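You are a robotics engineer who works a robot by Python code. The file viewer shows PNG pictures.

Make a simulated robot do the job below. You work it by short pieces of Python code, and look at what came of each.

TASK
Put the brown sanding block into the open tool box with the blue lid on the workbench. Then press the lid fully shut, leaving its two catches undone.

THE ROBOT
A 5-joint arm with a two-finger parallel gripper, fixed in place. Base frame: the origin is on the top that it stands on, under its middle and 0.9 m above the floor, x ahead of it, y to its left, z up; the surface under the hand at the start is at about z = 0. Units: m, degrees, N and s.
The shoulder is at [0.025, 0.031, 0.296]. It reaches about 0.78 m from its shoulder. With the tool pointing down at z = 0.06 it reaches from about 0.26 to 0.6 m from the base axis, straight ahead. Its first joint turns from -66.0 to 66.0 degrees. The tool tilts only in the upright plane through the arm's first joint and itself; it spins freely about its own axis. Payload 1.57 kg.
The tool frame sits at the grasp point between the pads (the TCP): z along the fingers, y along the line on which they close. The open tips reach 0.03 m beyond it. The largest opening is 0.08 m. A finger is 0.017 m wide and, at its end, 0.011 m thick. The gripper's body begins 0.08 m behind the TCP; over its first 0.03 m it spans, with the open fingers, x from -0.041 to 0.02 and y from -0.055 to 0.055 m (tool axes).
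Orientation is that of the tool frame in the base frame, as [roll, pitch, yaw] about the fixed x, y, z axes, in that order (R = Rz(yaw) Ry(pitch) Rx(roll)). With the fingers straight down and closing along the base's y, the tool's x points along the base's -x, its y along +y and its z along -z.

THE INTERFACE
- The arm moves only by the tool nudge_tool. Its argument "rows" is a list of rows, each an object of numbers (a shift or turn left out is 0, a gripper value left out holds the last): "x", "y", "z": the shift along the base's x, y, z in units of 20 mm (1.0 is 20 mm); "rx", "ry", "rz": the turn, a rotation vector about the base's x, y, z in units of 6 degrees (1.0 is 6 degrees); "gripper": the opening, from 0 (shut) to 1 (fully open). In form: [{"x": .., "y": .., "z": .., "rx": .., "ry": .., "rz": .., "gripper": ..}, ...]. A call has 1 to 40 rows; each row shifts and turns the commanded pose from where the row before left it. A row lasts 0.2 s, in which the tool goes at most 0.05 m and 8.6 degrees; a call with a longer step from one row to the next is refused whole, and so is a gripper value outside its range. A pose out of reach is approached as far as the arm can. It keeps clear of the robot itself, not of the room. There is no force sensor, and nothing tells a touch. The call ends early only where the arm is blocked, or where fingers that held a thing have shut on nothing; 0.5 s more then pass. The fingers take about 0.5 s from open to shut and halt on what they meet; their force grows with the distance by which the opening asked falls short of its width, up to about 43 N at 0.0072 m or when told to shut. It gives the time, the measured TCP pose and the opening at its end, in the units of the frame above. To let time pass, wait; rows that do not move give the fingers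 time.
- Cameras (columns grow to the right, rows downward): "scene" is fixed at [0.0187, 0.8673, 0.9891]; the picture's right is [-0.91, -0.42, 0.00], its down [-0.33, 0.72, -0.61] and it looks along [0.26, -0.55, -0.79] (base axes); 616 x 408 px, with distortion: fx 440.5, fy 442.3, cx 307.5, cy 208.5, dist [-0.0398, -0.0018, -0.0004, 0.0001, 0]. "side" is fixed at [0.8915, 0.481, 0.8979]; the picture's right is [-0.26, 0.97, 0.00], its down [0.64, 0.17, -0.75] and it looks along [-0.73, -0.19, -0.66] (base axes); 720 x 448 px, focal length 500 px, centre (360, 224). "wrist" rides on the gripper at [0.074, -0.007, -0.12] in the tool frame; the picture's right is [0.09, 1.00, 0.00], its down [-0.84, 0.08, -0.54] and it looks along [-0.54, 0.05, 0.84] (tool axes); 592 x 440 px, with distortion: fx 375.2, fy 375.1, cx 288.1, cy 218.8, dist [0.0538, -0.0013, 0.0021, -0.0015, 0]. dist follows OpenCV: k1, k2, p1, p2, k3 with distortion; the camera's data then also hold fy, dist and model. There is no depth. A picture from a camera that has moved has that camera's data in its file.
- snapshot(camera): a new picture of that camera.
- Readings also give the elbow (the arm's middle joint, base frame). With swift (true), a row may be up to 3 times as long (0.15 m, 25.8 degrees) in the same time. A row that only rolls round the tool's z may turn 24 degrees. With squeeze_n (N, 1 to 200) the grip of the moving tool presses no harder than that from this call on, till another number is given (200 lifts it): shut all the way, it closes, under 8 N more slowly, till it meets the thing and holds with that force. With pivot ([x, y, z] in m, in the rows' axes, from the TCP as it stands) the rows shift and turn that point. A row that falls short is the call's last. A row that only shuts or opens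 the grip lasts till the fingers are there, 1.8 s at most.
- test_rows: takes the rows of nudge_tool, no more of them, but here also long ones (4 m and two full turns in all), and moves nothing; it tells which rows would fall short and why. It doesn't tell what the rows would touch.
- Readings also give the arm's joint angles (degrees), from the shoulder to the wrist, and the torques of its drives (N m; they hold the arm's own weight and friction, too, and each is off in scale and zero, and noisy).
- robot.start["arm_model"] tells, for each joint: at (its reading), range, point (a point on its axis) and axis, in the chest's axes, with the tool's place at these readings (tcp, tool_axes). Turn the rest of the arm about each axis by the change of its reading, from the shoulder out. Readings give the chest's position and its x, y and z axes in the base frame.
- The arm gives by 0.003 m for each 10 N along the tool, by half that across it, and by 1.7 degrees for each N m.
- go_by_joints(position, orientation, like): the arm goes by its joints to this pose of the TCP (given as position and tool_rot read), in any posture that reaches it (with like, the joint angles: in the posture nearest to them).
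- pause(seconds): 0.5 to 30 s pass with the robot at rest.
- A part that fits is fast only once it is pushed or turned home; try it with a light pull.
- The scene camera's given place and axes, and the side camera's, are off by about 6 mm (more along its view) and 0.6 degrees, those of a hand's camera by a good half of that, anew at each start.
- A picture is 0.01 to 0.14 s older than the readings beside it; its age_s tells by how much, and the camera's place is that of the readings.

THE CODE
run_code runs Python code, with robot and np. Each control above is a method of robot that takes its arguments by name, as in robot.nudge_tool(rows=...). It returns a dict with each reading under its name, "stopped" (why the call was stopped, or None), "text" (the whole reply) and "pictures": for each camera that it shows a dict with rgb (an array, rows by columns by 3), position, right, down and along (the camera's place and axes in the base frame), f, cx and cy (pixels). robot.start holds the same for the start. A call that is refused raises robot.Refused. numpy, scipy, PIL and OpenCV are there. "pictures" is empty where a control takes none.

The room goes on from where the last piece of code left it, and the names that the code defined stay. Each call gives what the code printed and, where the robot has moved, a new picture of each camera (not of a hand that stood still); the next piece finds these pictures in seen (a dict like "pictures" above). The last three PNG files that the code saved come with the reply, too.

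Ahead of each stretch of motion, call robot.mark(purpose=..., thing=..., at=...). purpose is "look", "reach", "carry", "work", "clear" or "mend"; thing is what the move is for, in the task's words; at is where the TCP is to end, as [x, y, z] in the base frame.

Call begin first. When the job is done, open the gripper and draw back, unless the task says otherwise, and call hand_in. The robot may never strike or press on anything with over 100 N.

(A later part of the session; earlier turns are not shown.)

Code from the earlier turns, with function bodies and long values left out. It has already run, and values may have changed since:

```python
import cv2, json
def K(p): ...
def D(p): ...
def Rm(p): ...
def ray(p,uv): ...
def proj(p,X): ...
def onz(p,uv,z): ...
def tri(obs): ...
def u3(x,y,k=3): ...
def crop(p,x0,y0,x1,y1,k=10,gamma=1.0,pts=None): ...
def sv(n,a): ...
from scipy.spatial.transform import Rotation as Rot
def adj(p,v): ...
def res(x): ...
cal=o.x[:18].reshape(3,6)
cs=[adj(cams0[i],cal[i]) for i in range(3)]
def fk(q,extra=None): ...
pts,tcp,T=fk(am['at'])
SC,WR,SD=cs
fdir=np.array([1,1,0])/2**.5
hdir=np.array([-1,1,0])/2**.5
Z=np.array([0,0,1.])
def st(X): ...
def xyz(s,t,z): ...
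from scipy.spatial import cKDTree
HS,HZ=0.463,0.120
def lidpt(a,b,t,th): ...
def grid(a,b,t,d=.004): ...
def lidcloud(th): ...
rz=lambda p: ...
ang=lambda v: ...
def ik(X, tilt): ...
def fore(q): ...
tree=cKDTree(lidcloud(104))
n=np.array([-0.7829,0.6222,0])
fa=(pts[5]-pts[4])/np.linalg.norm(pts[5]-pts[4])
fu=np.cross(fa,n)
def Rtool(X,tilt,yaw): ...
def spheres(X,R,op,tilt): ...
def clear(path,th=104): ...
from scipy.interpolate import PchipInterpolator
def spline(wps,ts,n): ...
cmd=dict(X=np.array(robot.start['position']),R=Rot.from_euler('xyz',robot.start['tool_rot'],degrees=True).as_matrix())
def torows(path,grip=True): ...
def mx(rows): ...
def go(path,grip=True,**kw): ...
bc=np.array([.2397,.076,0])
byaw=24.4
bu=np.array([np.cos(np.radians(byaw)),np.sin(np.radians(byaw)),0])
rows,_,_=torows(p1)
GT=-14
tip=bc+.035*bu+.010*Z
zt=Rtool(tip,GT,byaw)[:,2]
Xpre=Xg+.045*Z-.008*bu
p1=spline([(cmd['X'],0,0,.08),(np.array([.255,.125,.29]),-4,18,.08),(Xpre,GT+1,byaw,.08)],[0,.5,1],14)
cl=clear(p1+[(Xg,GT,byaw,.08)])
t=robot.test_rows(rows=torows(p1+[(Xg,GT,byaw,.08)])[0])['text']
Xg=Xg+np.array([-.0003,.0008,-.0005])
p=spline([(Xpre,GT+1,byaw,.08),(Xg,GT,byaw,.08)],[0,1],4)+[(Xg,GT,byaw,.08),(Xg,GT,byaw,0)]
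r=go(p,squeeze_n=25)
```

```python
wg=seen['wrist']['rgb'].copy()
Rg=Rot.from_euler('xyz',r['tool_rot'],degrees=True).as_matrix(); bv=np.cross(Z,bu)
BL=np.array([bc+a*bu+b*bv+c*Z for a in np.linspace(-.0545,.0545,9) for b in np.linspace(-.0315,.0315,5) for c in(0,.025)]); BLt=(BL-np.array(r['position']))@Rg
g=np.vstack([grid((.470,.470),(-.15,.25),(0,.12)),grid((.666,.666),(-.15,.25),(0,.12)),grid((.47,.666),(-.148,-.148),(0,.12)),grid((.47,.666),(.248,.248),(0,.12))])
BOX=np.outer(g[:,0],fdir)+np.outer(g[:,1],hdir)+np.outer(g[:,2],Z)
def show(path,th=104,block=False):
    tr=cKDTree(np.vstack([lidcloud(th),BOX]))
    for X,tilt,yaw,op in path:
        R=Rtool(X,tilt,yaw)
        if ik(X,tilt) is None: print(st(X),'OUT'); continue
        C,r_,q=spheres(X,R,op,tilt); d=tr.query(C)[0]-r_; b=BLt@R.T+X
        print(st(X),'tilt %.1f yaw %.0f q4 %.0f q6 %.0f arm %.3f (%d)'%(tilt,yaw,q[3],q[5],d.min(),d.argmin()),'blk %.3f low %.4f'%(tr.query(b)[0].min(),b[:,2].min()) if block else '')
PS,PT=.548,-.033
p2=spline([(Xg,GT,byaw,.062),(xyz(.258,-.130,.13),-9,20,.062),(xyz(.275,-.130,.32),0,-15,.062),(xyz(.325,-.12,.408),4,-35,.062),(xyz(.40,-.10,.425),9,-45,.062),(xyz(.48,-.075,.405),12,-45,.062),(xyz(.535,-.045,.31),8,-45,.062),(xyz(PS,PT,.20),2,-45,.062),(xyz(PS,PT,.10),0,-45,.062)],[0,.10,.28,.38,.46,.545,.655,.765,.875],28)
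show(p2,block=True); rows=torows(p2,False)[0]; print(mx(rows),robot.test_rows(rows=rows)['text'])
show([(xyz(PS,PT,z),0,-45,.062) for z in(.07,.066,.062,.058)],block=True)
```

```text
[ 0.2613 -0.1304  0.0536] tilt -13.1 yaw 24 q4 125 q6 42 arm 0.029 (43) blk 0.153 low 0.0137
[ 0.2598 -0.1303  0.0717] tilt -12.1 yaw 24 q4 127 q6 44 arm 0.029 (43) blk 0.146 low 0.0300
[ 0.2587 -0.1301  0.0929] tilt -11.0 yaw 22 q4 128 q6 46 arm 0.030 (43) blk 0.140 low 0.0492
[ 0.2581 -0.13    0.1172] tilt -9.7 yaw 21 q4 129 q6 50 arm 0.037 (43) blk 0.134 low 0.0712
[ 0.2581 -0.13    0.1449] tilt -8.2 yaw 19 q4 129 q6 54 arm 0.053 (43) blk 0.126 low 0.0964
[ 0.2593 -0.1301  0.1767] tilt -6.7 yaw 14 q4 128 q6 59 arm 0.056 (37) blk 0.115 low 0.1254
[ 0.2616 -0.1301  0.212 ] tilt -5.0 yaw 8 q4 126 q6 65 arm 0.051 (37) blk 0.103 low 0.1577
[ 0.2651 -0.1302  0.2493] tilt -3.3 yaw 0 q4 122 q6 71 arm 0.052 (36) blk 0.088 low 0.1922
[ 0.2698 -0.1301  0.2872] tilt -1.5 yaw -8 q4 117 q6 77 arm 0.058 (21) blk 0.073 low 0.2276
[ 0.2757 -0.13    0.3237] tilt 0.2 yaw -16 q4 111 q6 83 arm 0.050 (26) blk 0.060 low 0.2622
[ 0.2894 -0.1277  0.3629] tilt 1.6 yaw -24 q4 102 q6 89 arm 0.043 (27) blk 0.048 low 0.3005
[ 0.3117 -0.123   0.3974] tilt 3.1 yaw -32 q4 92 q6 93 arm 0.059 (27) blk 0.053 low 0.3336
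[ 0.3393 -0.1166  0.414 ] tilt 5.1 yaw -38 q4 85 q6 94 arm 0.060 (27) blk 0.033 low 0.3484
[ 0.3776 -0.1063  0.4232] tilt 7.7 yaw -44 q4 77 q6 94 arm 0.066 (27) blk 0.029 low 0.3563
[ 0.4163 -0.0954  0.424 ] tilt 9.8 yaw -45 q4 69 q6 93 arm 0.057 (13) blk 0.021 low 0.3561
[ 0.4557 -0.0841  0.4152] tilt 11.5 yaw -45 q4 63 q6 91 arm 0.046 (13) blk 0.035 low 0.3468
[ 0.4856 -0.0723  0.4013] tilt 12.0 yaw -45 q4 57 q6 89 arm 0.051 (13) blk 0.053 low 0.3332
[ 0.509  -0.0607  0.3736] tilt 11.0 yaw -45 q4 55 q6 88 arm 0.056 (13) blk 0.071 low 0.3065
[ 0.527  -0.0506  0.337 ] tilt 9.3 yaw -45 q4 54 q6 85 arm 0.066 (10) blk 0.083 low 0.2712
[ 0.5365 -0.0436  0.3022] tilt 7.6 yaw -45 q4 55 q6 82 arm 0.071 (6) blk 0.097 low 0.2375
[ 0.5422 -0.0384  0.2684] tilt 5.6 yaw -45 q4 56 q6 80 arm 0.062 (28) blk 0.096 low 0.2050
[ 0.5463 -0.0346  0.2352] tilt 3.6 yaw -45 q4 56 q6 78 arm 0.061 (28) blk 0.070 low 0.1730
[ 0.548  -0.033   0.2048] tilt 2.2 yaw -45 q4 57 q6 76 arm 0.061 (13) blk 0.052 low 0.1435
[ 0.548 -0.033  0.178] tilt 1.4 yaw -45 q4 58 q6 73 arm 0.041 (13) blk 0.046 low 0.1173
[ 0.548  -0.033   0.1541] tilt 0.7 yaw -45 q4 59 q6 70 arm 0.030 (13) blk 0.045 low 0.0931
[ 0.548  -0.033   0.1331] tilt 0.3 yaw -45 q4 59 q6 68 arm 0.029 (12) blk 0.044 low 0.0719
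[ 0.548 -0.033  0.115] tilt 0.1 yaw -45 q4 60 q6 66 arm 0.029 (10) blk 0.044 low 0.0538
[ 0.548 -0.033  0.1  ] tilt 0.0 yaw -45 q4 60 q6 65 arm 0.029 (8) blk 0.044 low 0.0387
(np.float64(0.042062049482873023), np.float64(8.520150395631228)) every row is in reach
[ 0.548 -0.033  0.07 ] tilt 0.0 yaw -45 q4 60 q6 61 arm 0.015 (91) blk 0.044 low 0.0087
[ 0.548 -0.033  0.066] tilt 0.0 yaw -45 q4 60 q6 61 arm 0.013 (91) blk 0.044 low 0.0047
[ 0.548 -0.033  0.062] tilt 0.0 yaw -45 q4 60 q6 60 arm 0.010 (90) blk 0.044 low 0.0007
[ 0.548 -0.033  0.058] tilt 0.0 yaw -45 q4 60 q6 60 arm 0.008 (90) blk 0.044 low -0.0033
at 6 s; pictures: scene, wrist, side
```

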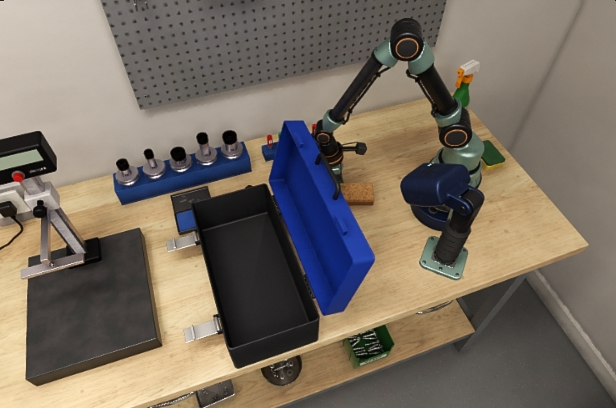

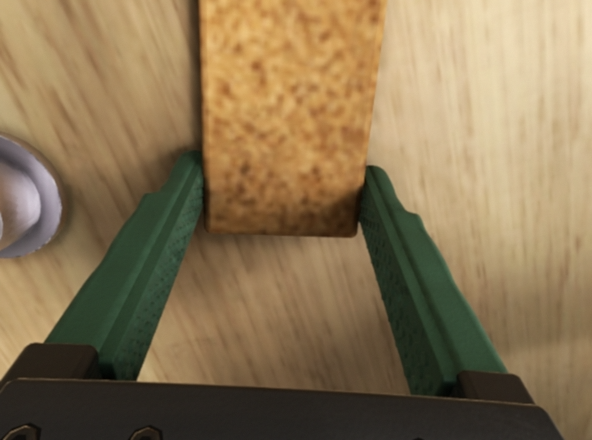

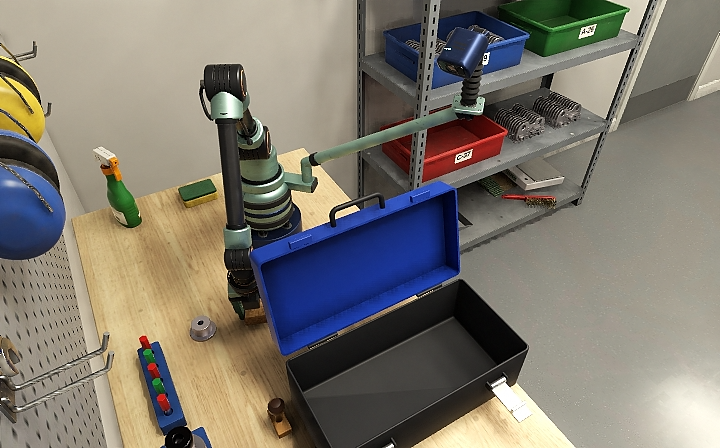

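```python
p2=spline([(Xg,GT,byaw,.062),(xyz(.258,-.130,.13),-9,19,.062),(xyz(.272,-.130,.32),0,-15,.062),(xyz(.322,-.12,.42),4,-34,.062),(xyz(.40,-.10,.442),9,-45,.062),(xyz(.48,-.075,.412),12,-45,.062),(xyz(.535,-.045,.31),8,-45,.062),(xyz(PS,PT,.20),2,-45,.062),(xyz(PS,PT,.09),0,-45,.062)],[0,.10,.28,.39,.47,.56,.675,.785,.905],29)
print(mx(torows(p2,False)[0]))
robot.mark(purpose='carry',thing='brown sanding block',at=xyz(PS,PT,.063).tolist())
r=go(p2[:5],False,squeeze_n=30)
w=(r['pictures'] if 'wrist' in r['pictures'] else robot.snapshot(camera='wrist')['pictures'])['wrist']['rgb']
gr=lambda a:cv2.cvtColor(a,cv2.COLOR_RGB2GRAY).astype(np.float32)
hp=lambda a:gr(a)-cv2.GaussianBlur(gr(a),(0,0),6)
m=cv2.matchTemplate(hp(w),hp(wg)[30:110,240:340],cv2.TM_CCOEFF_NORMED); _,v,_,loc=cv2.minMaxLoc(m); print('match',v,loc)
if v>.5 and abs(loc[0]-240)<6 and abs(loc[1]-30)<6 and r['opening']>.055:
    r=go(p2[5:],False)
```

```text
(np.float64(0.042496014754183804), np.float64(8.010945412544823))
time_s: 7.1
position: [0.2742, 0.0902, 0.1429]
tool_rot: [-179.9, -8.5, -162.3]
opening: 0.0614
joint angles: [-18.2, 5.2, 0.0, 129.1, 0.0, 54.2, 0.4]
joint torques: [0.06, -4.82, 0.01, -2.7, 0.04, 0.09, 0.03]
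elbow: [0.0811, 0.0278, 0.5501]
joints allow a turn about the tool's z of: [170.0, -170.0]
chest position: [-0.0, -0.001, 0.2963]
chest axes: [[1.0, 0.0, 0.0], [0.0, 1.0, 0.0], [0.0, 0.0, 1.0]] None 
aim [0.2744 0.0906 0.1436] stz [ 0.2577 -0.1301  0.1429]
match 0.9897691607475281 (240, 30)
time_s: 12.3
position: [0.4114, 0.3628, 0.0905]
tool_rot: [179.9, 0.0, 134.8]
opening: 0.0614
joint angles: [-41.5, 56.4, 0.0, 60.2, 0.0, 63.4, 86.7]
joint torques: [0.06, -10.13, 0.0, -3.65, 0.04, -0.1, -0.01]
elbow: [0.2025, 0.1763, 0.4187]
joints allow a turn about the tool's z of: [80.0, -250.0]
chest position: [-0.0, -0.001, 0.2963]
chest axes: [[1.0, 0.0, 0.0], [0.0, 1.0, 0.0], [0.0, 0.0, 1.0]] None 
aim [0.4108 0.3642 0.09  ] stz [ 0.5474 -0.0344  0.0905]
at 12 s; pictures: scene, wrist, side
```

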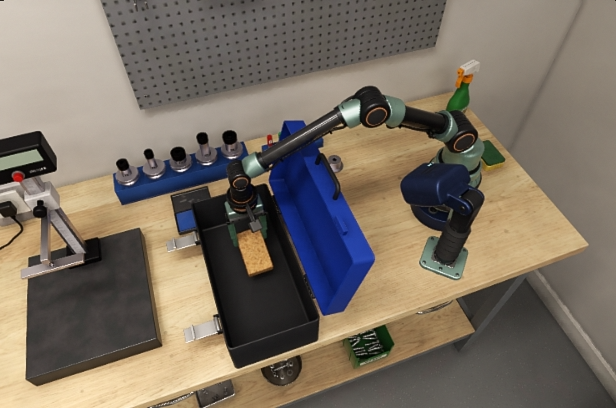

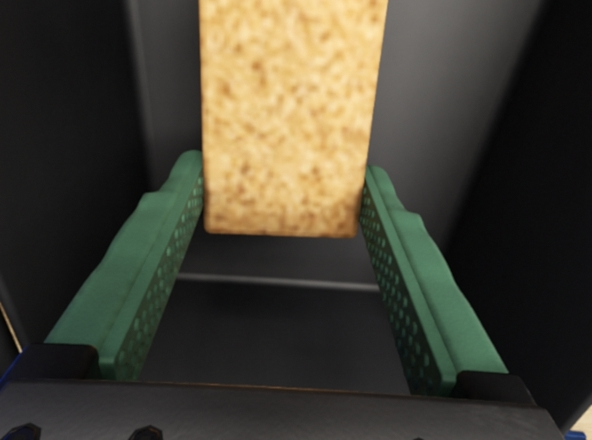

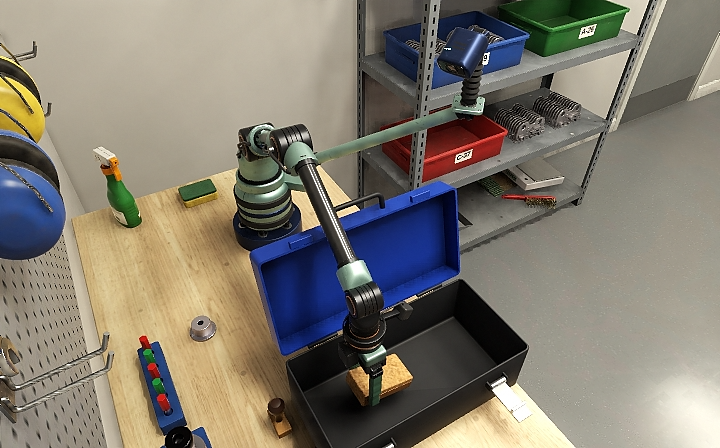

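```python
def cams(): return [adj(seen[k],cal[i]) for i,k in enumerate(('scene','wrist','side'))]
A,W,Sd=cams(); q=np.array(r['joint angles']); f_=fore(q)
print('axis clearance now',tree.query(f_)[0].min(), fk(q)[1])
lip=[lidpt(.205,0,t,104) for t in np.arange(-.06,.02,.01)]
sv('a.png',crop(A,220,80,400,220,8,.6,proj(A,np.vstack([f_[::6],lip]))))
sv('b.png',crop(Sd,270,130,430,420,4,.6,proj(Sd,np.vstack([f_[::6],lip]))))
fl=[xyz(.472,t,.004) for t in np.arange(-.146,.05,.02)]+[xyz(.664,t,.004) for t in np.arange(-.146,.05,.02)]+[xyz(s_,-.146,.004) for s_ in np.arange(.472,.664,.02)]
sv('c.png',crop(W,0,0,592,440,2,.6,proj(W,fl)))
```

```text
axis clearance now 0.04760721517967798 [0.4111 0.3636 0.09  ]
at 12 s; pictures: a.png, b.png, c.png
```

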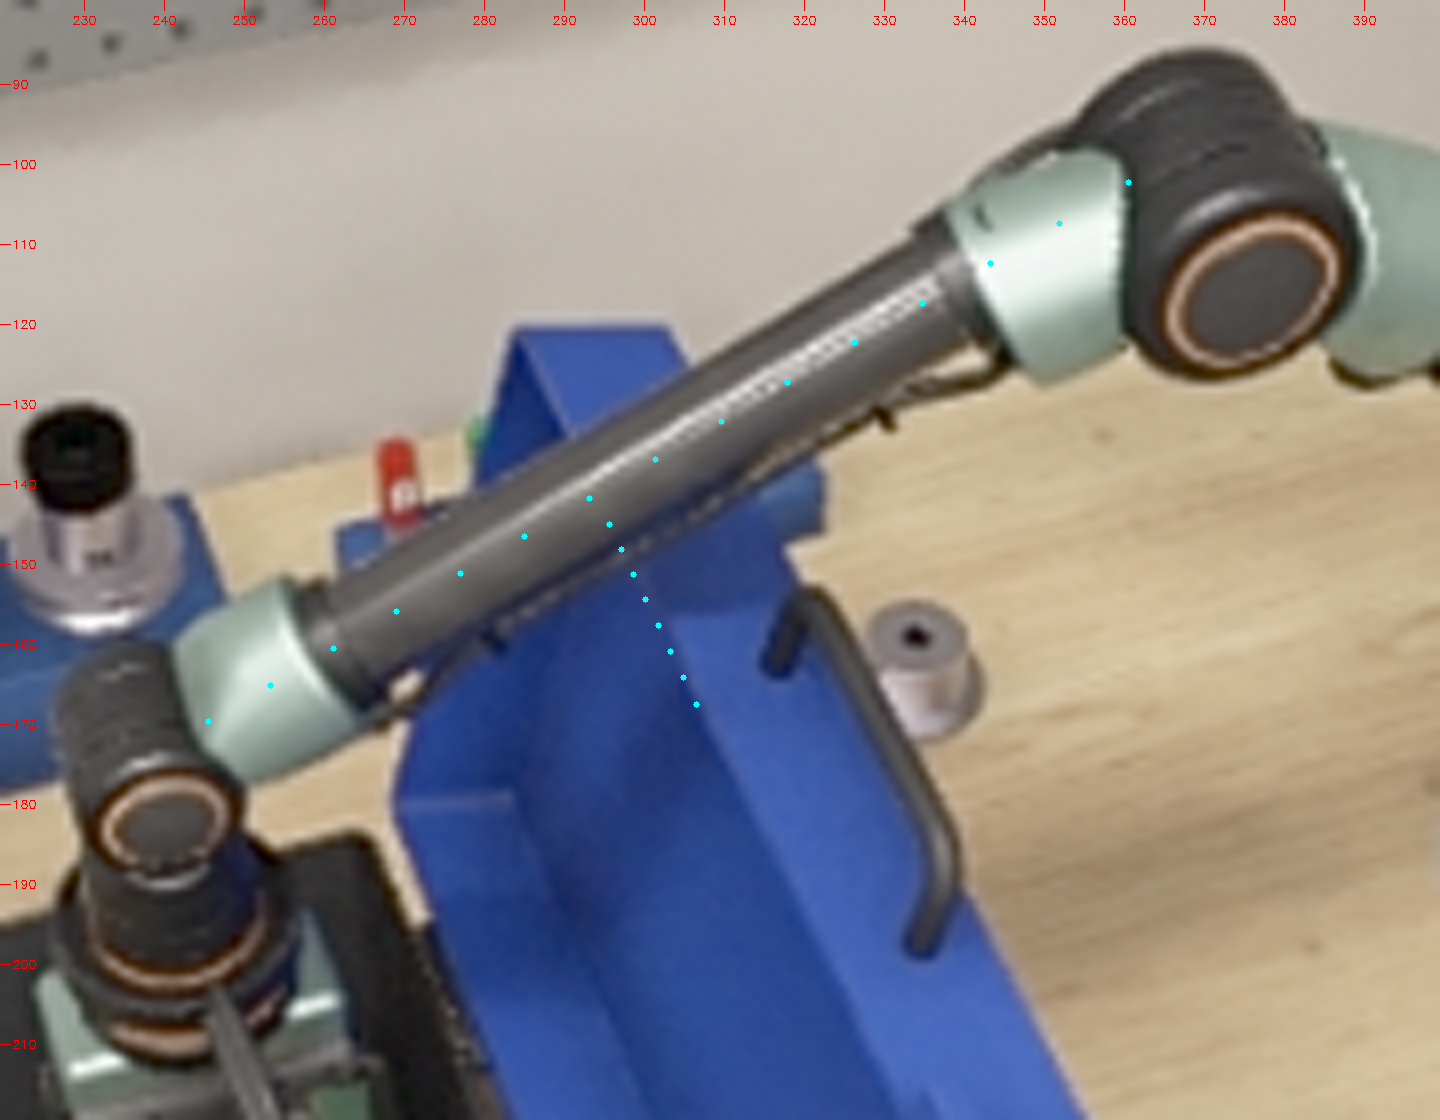

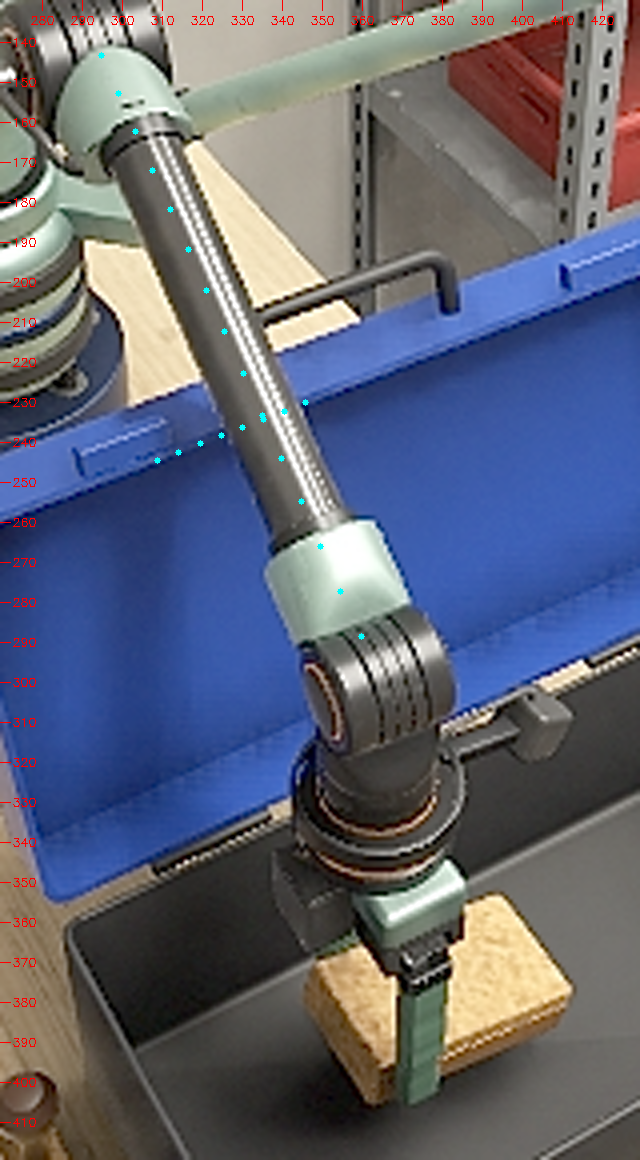

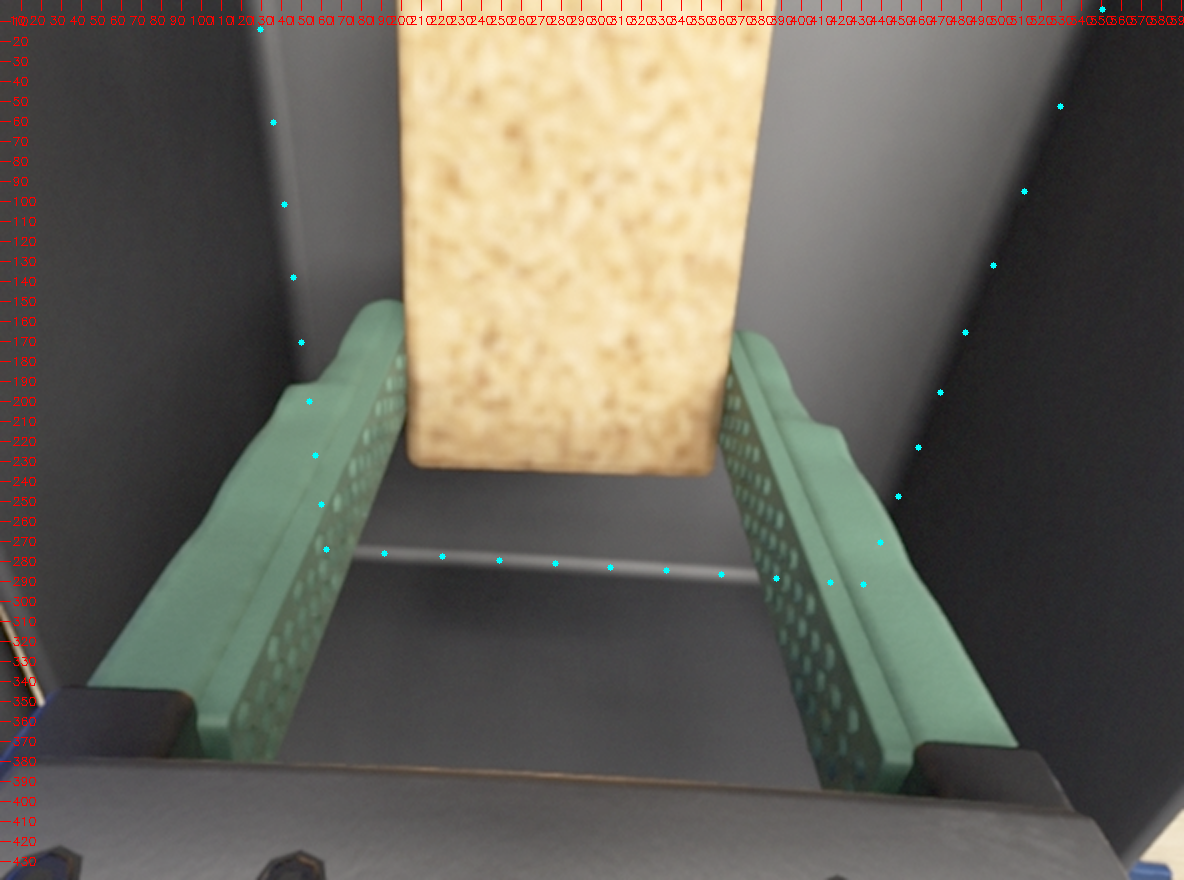

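```python
Xp=xyz(PS,PT+.001,.058)
r=go([(xyz(PS,PT+.001,z),0,-45,.062) for z in(.081,.072,.066,.061,.058)],False,squeeze_n=12)
print(tree.query(fore(np.array(r['joint angles'])))[0].min())
```

```text
time_s: 13.7
position: [0.4096, 0.365, 0.0584]
tool_rot: [179.8, 0.0, 134.8]
opening: 0.0612
joint angles: [-41.7, 59.9, 0.0, 60.1, 0.0, 59.9, 86.9]
joint torques: [0.47, -9.26, 0.0, -2.99, 0.04, -0.04, -0.03]
elbow: [0.2078, 0.1811, 0.4067]
joints allow a turn about the tool's z of: [80.0, -250.0]
chest position: [-0.0, -0.001, 0.2963]
chest axes: [[1.0, 0.0, 0.0], [0.0, 1.0, 0.0], [0.0, 0.0, 1.0]] None 
aim [0.4101 0.3649 0.058 ] stz [ 0.5477 -0.0315  0.0584]
0.028691350697118978
at 14 s; pictures: scene, wrist, side
```

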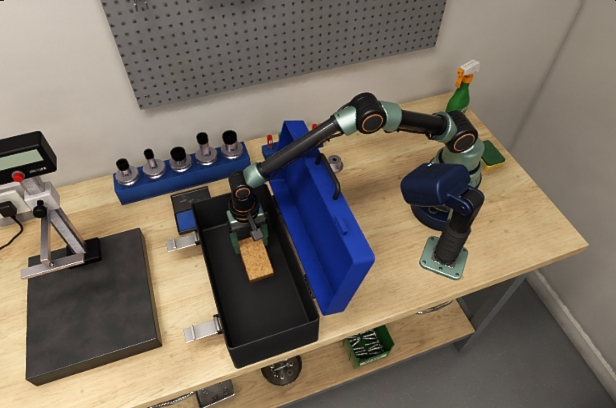

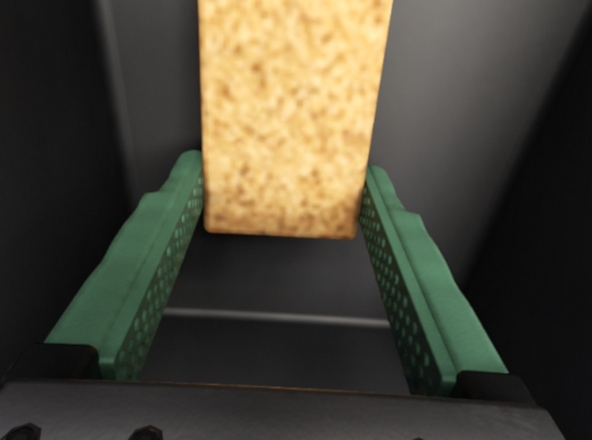

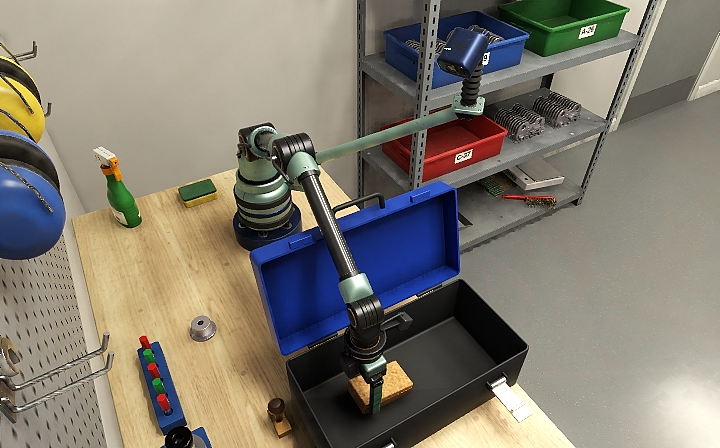

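```python
HT=.05
def bar(th): return lidpt(.234,.028,HT,th)
def tcp_bar(th,tilt,d):
    b=bar(th); return b-d*Rtool(b,tilt,-45)[:,2]
Xh=tcp_bar(104,4,.017); Xhp=tcp_bar(104,4,.052)
p3a=spline([(Xp,0,-45,.074),(xyz(PS,PT+.001,.12),0,-45,.074),(xyz(.545,-.025,.21),2,-45,.066),(xyz(.525,.0,.32),8,-45,.05),(xyz(.47,.03,.395),9,-45,.036),(xyz(.41,.046,.407),6,-45,.036),(Xhp,4,-45,.036)],[0,.065,.155,.27,.37,.44,.485],17)
show(p3a); rows=torows(p3a)[0]; t=robot.test_rows(rows=rows)['text']; print(mx(rows),t)
if 'every row' in t and min(c[0] for c in clear(p3a[1:]))>.012:
    robot.mark(purpose='clear',thing='brown sanding block',at=p3a[5][0].tolist())
    r=go([(Xp,0,-45,.066),(Xp,0,-45,.074)]+p3a[:6])
    robot.mark(purpose='reach',thing='blue lid',at=Xh.tolist())
    r=go(p3a[6:])
    A,W,Sd=cams(); hb=[lidpt(.234,.028,t_,104) for t_ in np.arange(0,.101,.01)]+[lidpt(.205,b_,t_,104) for t_ in np.arange(-.15,.15,.02) for b_ in(0,.045)]
    sv('a.png',crop(W,0,0,592,440,3,.8,proj(W,hb+[xyz(HS,t_,HZ) for t_ in(-.1,-.04,.14,.2)])))
```

```text
[ 0.548  -0.032   0.0737] tilt 0.0 yaw -45 q4 60 q6 62 arm 0.018 (92) 
[ 0.548  -0.032   0.0937] tilt 0.0 yaw -45 q4 60 q6 64 arm 0.023 (7) 
[ 0.548  -0.032   0.1178] tilt 0.0 yaw -45 q4 60 q6 67 arm 0.023 (10) 
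[ 0.5477 -0.0312  0.1458] tilt 0.2 yaw -45 q4 59 q6 70 arm 0.023 (13) 
[ 0.5467 -0.0286  0.177 ] tilt 1.0 yaw -45 q4 58 q6 73 arm 0.037 (13) 
[ 0.545  -0.025   0.2099] tilt 2.0 yaw -45 q4 57 q6 76 arm 0.062 (29) 
[ 0.5416 -0.0198  0.2441] tilt 3.7 yaw -45 q4 57 q6 78 arm 0.057 (28) 
[ 0.5357 -0.0119  0.2789] tilt 6.0 yaw -45 q4 58 q6 80 arm 0.060 (28) 
[ 0.5275 -0.0026  0.3117] tilt 7.8 yaw -45 q4 59 q6 82 arm 0.068 (7) 
[0.5154 0.0073 0.3429] tilt 8.4 yaw -45 q4 58 q6 85 arm 0.064 (11) 
[0.4963 0.0178 0.3729] tilt 8.8 yaw -45 q4 58 q6 89 arm 0.054 (13) 
[0.4746 0.0279 0.3927] tilt 9.0 yaw -45 q4 61 q6 91 arm 0.050 (13) 
[0.4511 0.0367 0.401 ] tilt 8.4 yaw -45 q4 66 q6 91 arm 0.045 (13) 
[0.4253 0.043  0.406 ] tilt 6.9 yaw -45 q4 71 q6 93 arm 0.029 (13) 
[0.4043 0.0469 0.4065] tilt 5.7 yaw -45 q4 75 q6 93 arm 0.023 (13) 
[0.388  0.0489 0.4002] tilt 4.7 yaw -45 q4 80 q6 93 arm 0.021 (13) 
[0.3756 0.0495 0.3921] tilt 4.0 yaw -45 q4 84 q6 92 arm 0.021 (13) 
(np.float64(0.0371198220325183), np.float64(2.3122096746603646)) every row is in reach
time_s: 16.2
position: [0.4029, 0.3672, 0.2111]
tool_rot: [178.2, 0.1, 134.9]
opening: 0.0674
joint angles: [-42.3, 44.3, 0.0, 57.5, 0.0, 76.3, 87.6]
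joint torques: [0.0, -9.06, -0.02, -4.19, 0.04, -0.1, -0.03]
elbow: [0.1775, 0.1585, 0.4647]
joints allow a turn about the tool's z of: [80.0, -260.0]
chest position: [-0.0, -0.001, 0.2963]
chest axes: [[1.0, 0.0, 0.0], [0.0, 1.0, 0.0], [0.0, 0.0, 1.0]] None 
aim [0.4031 0.3677 0.2099] stz [ 0.5445 -0.0252  0.2111]
time_s: 18.9
position: [0.2304, 0.3004, 0.3929]
tool_rot: [175.7, -0.6, 134.9]
opening: 0.0373
joint angles: [-52.4, -0.1, 0.0, 84.5, 0.0, 91.3, 97.6]
joint torques: [0.52, -4.21, 0.0, -3.77, 0.04, -0.2, -0.03]
elbow: [0.0384, 0.0506, 0.551]
joints allow a turn about the tool's z of: [70.0, -270.0]
chest position: [-0.0, -0.001, 0.2963]
chest axes: [[1.0, 0.0, 0.0], [0.0, 1.0, 0.0], [0.0, 0.0, 1.0]] None 
aim [0.2306 0.3006 0.3921] stz [0.3753 0.0495 0.3929]
at 19 s; pictures: scene, wrist, side, a.png
```

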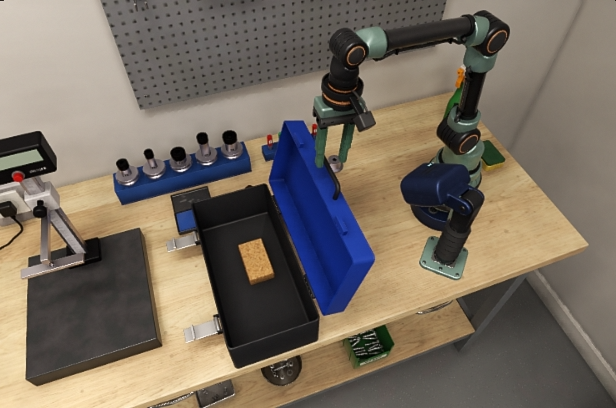

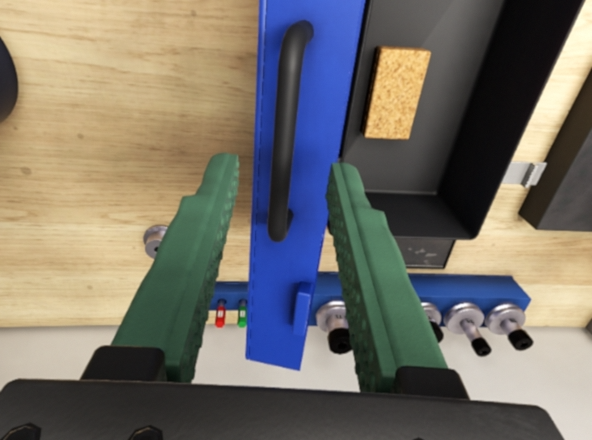

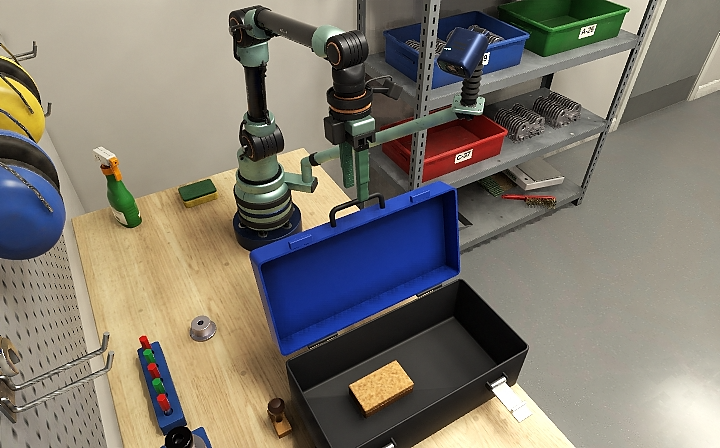

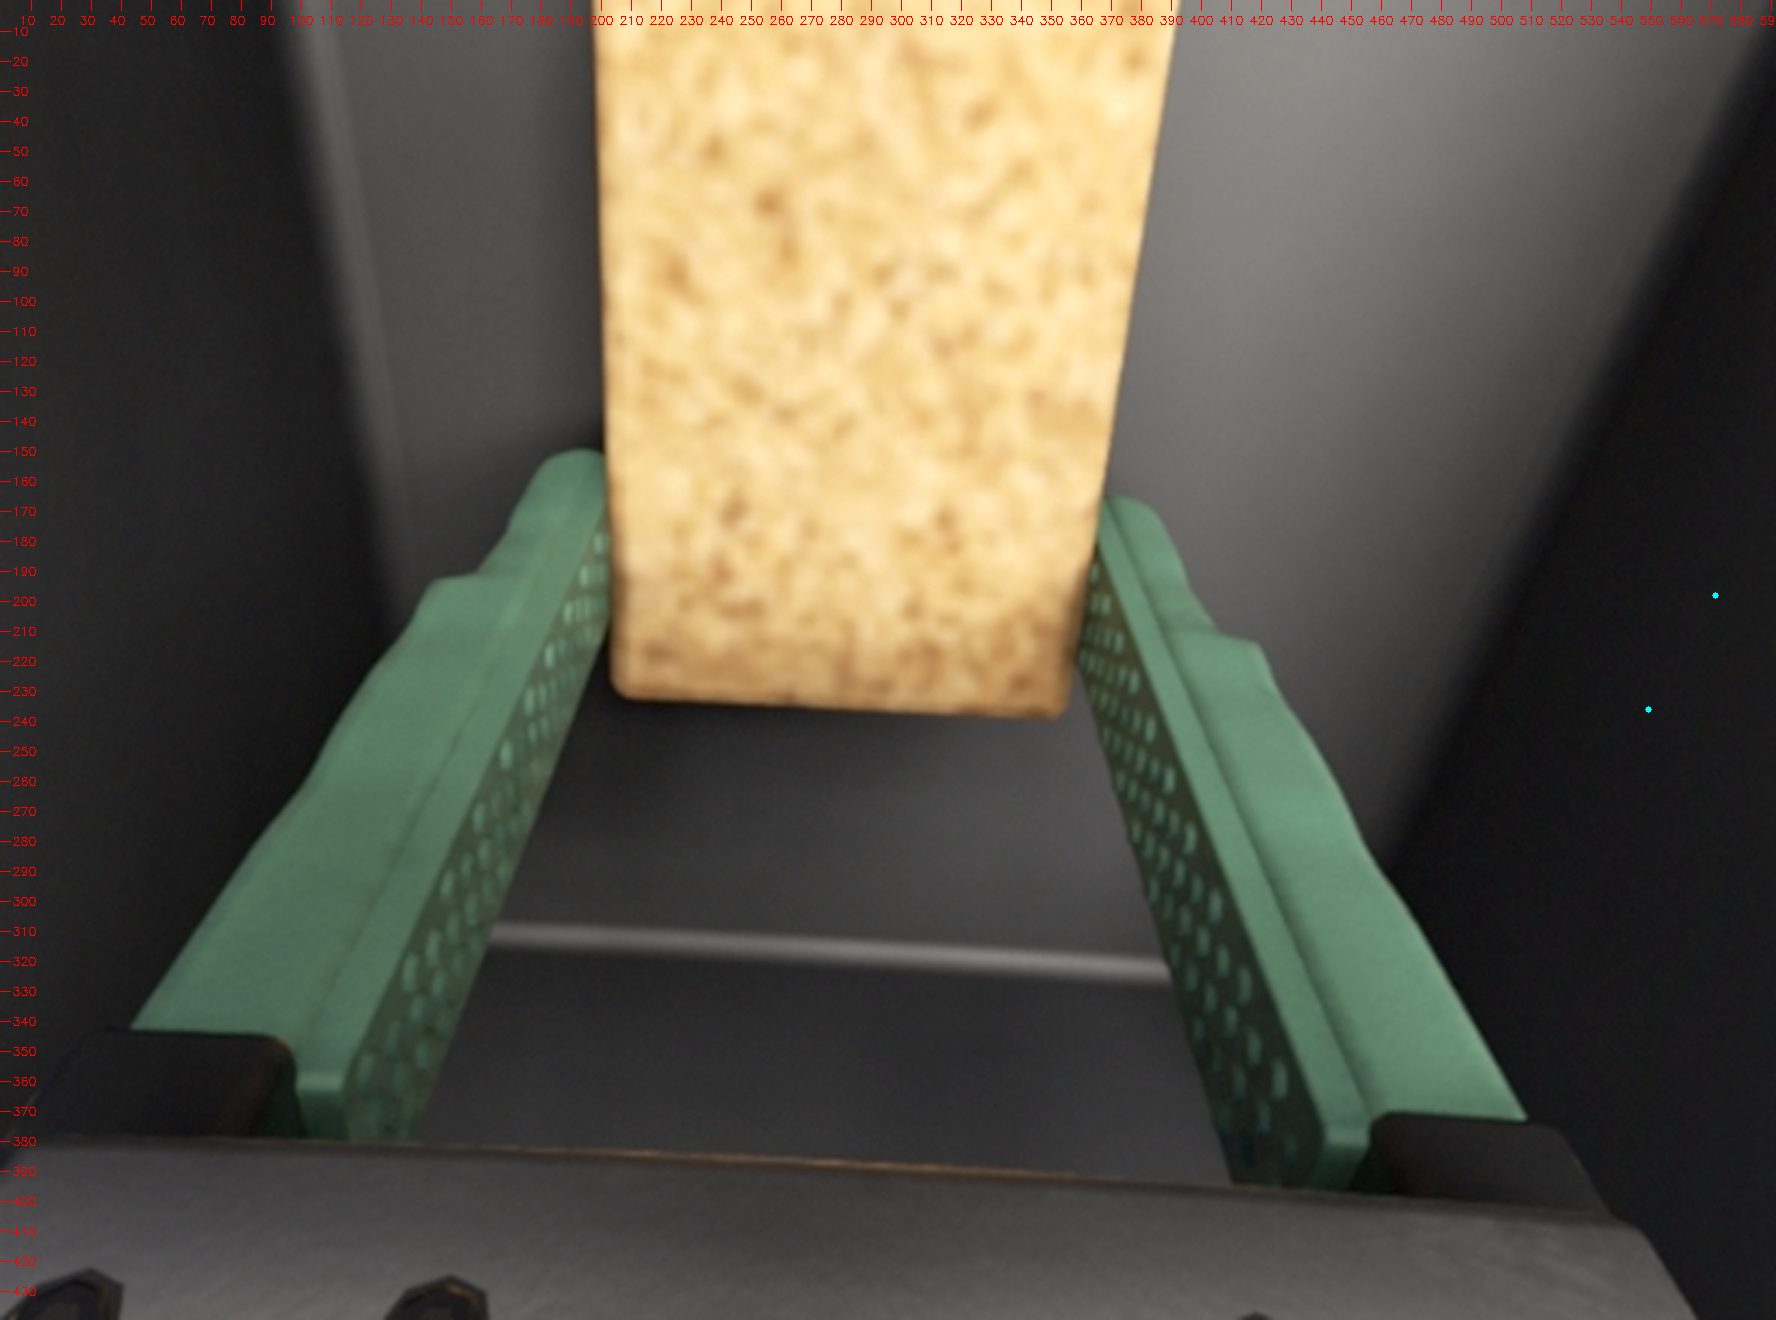

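```python
A,W,Sd=cams(); W3=W
hb=[lidpt(.234,.028,t_,104) for t_ in np.arange(0,.101,.01)]+[lidpt(.205,b_,t_,104) for t_ in np.arange(-.15,.15,.02) for b_ in(0,.045)]+[lidpt(.205,.028,t_,104) for t_ in(0,.1)]
hg=[xyz(HS,t_,HZ) for t_ in(-.11,-.03,.13,.21)]+[xyz(s_,t_,.12) for s_ in(.468,.668) for t_ in(-.14,-.05,.05,.24)]
sv('a.png',crop(W,200,0,400,380,4,.7,proj(W,hb)))
sv('b.png',crop(Sd,240,175,470,375,8,.6,proj(Sd,hb+hg)))
sv('c.png',crop(A,250,115,380,330,7,.6,proj(A,hb+hg)))
```

```text
at 19 s; pictures: a.png, b.png, c.png
```

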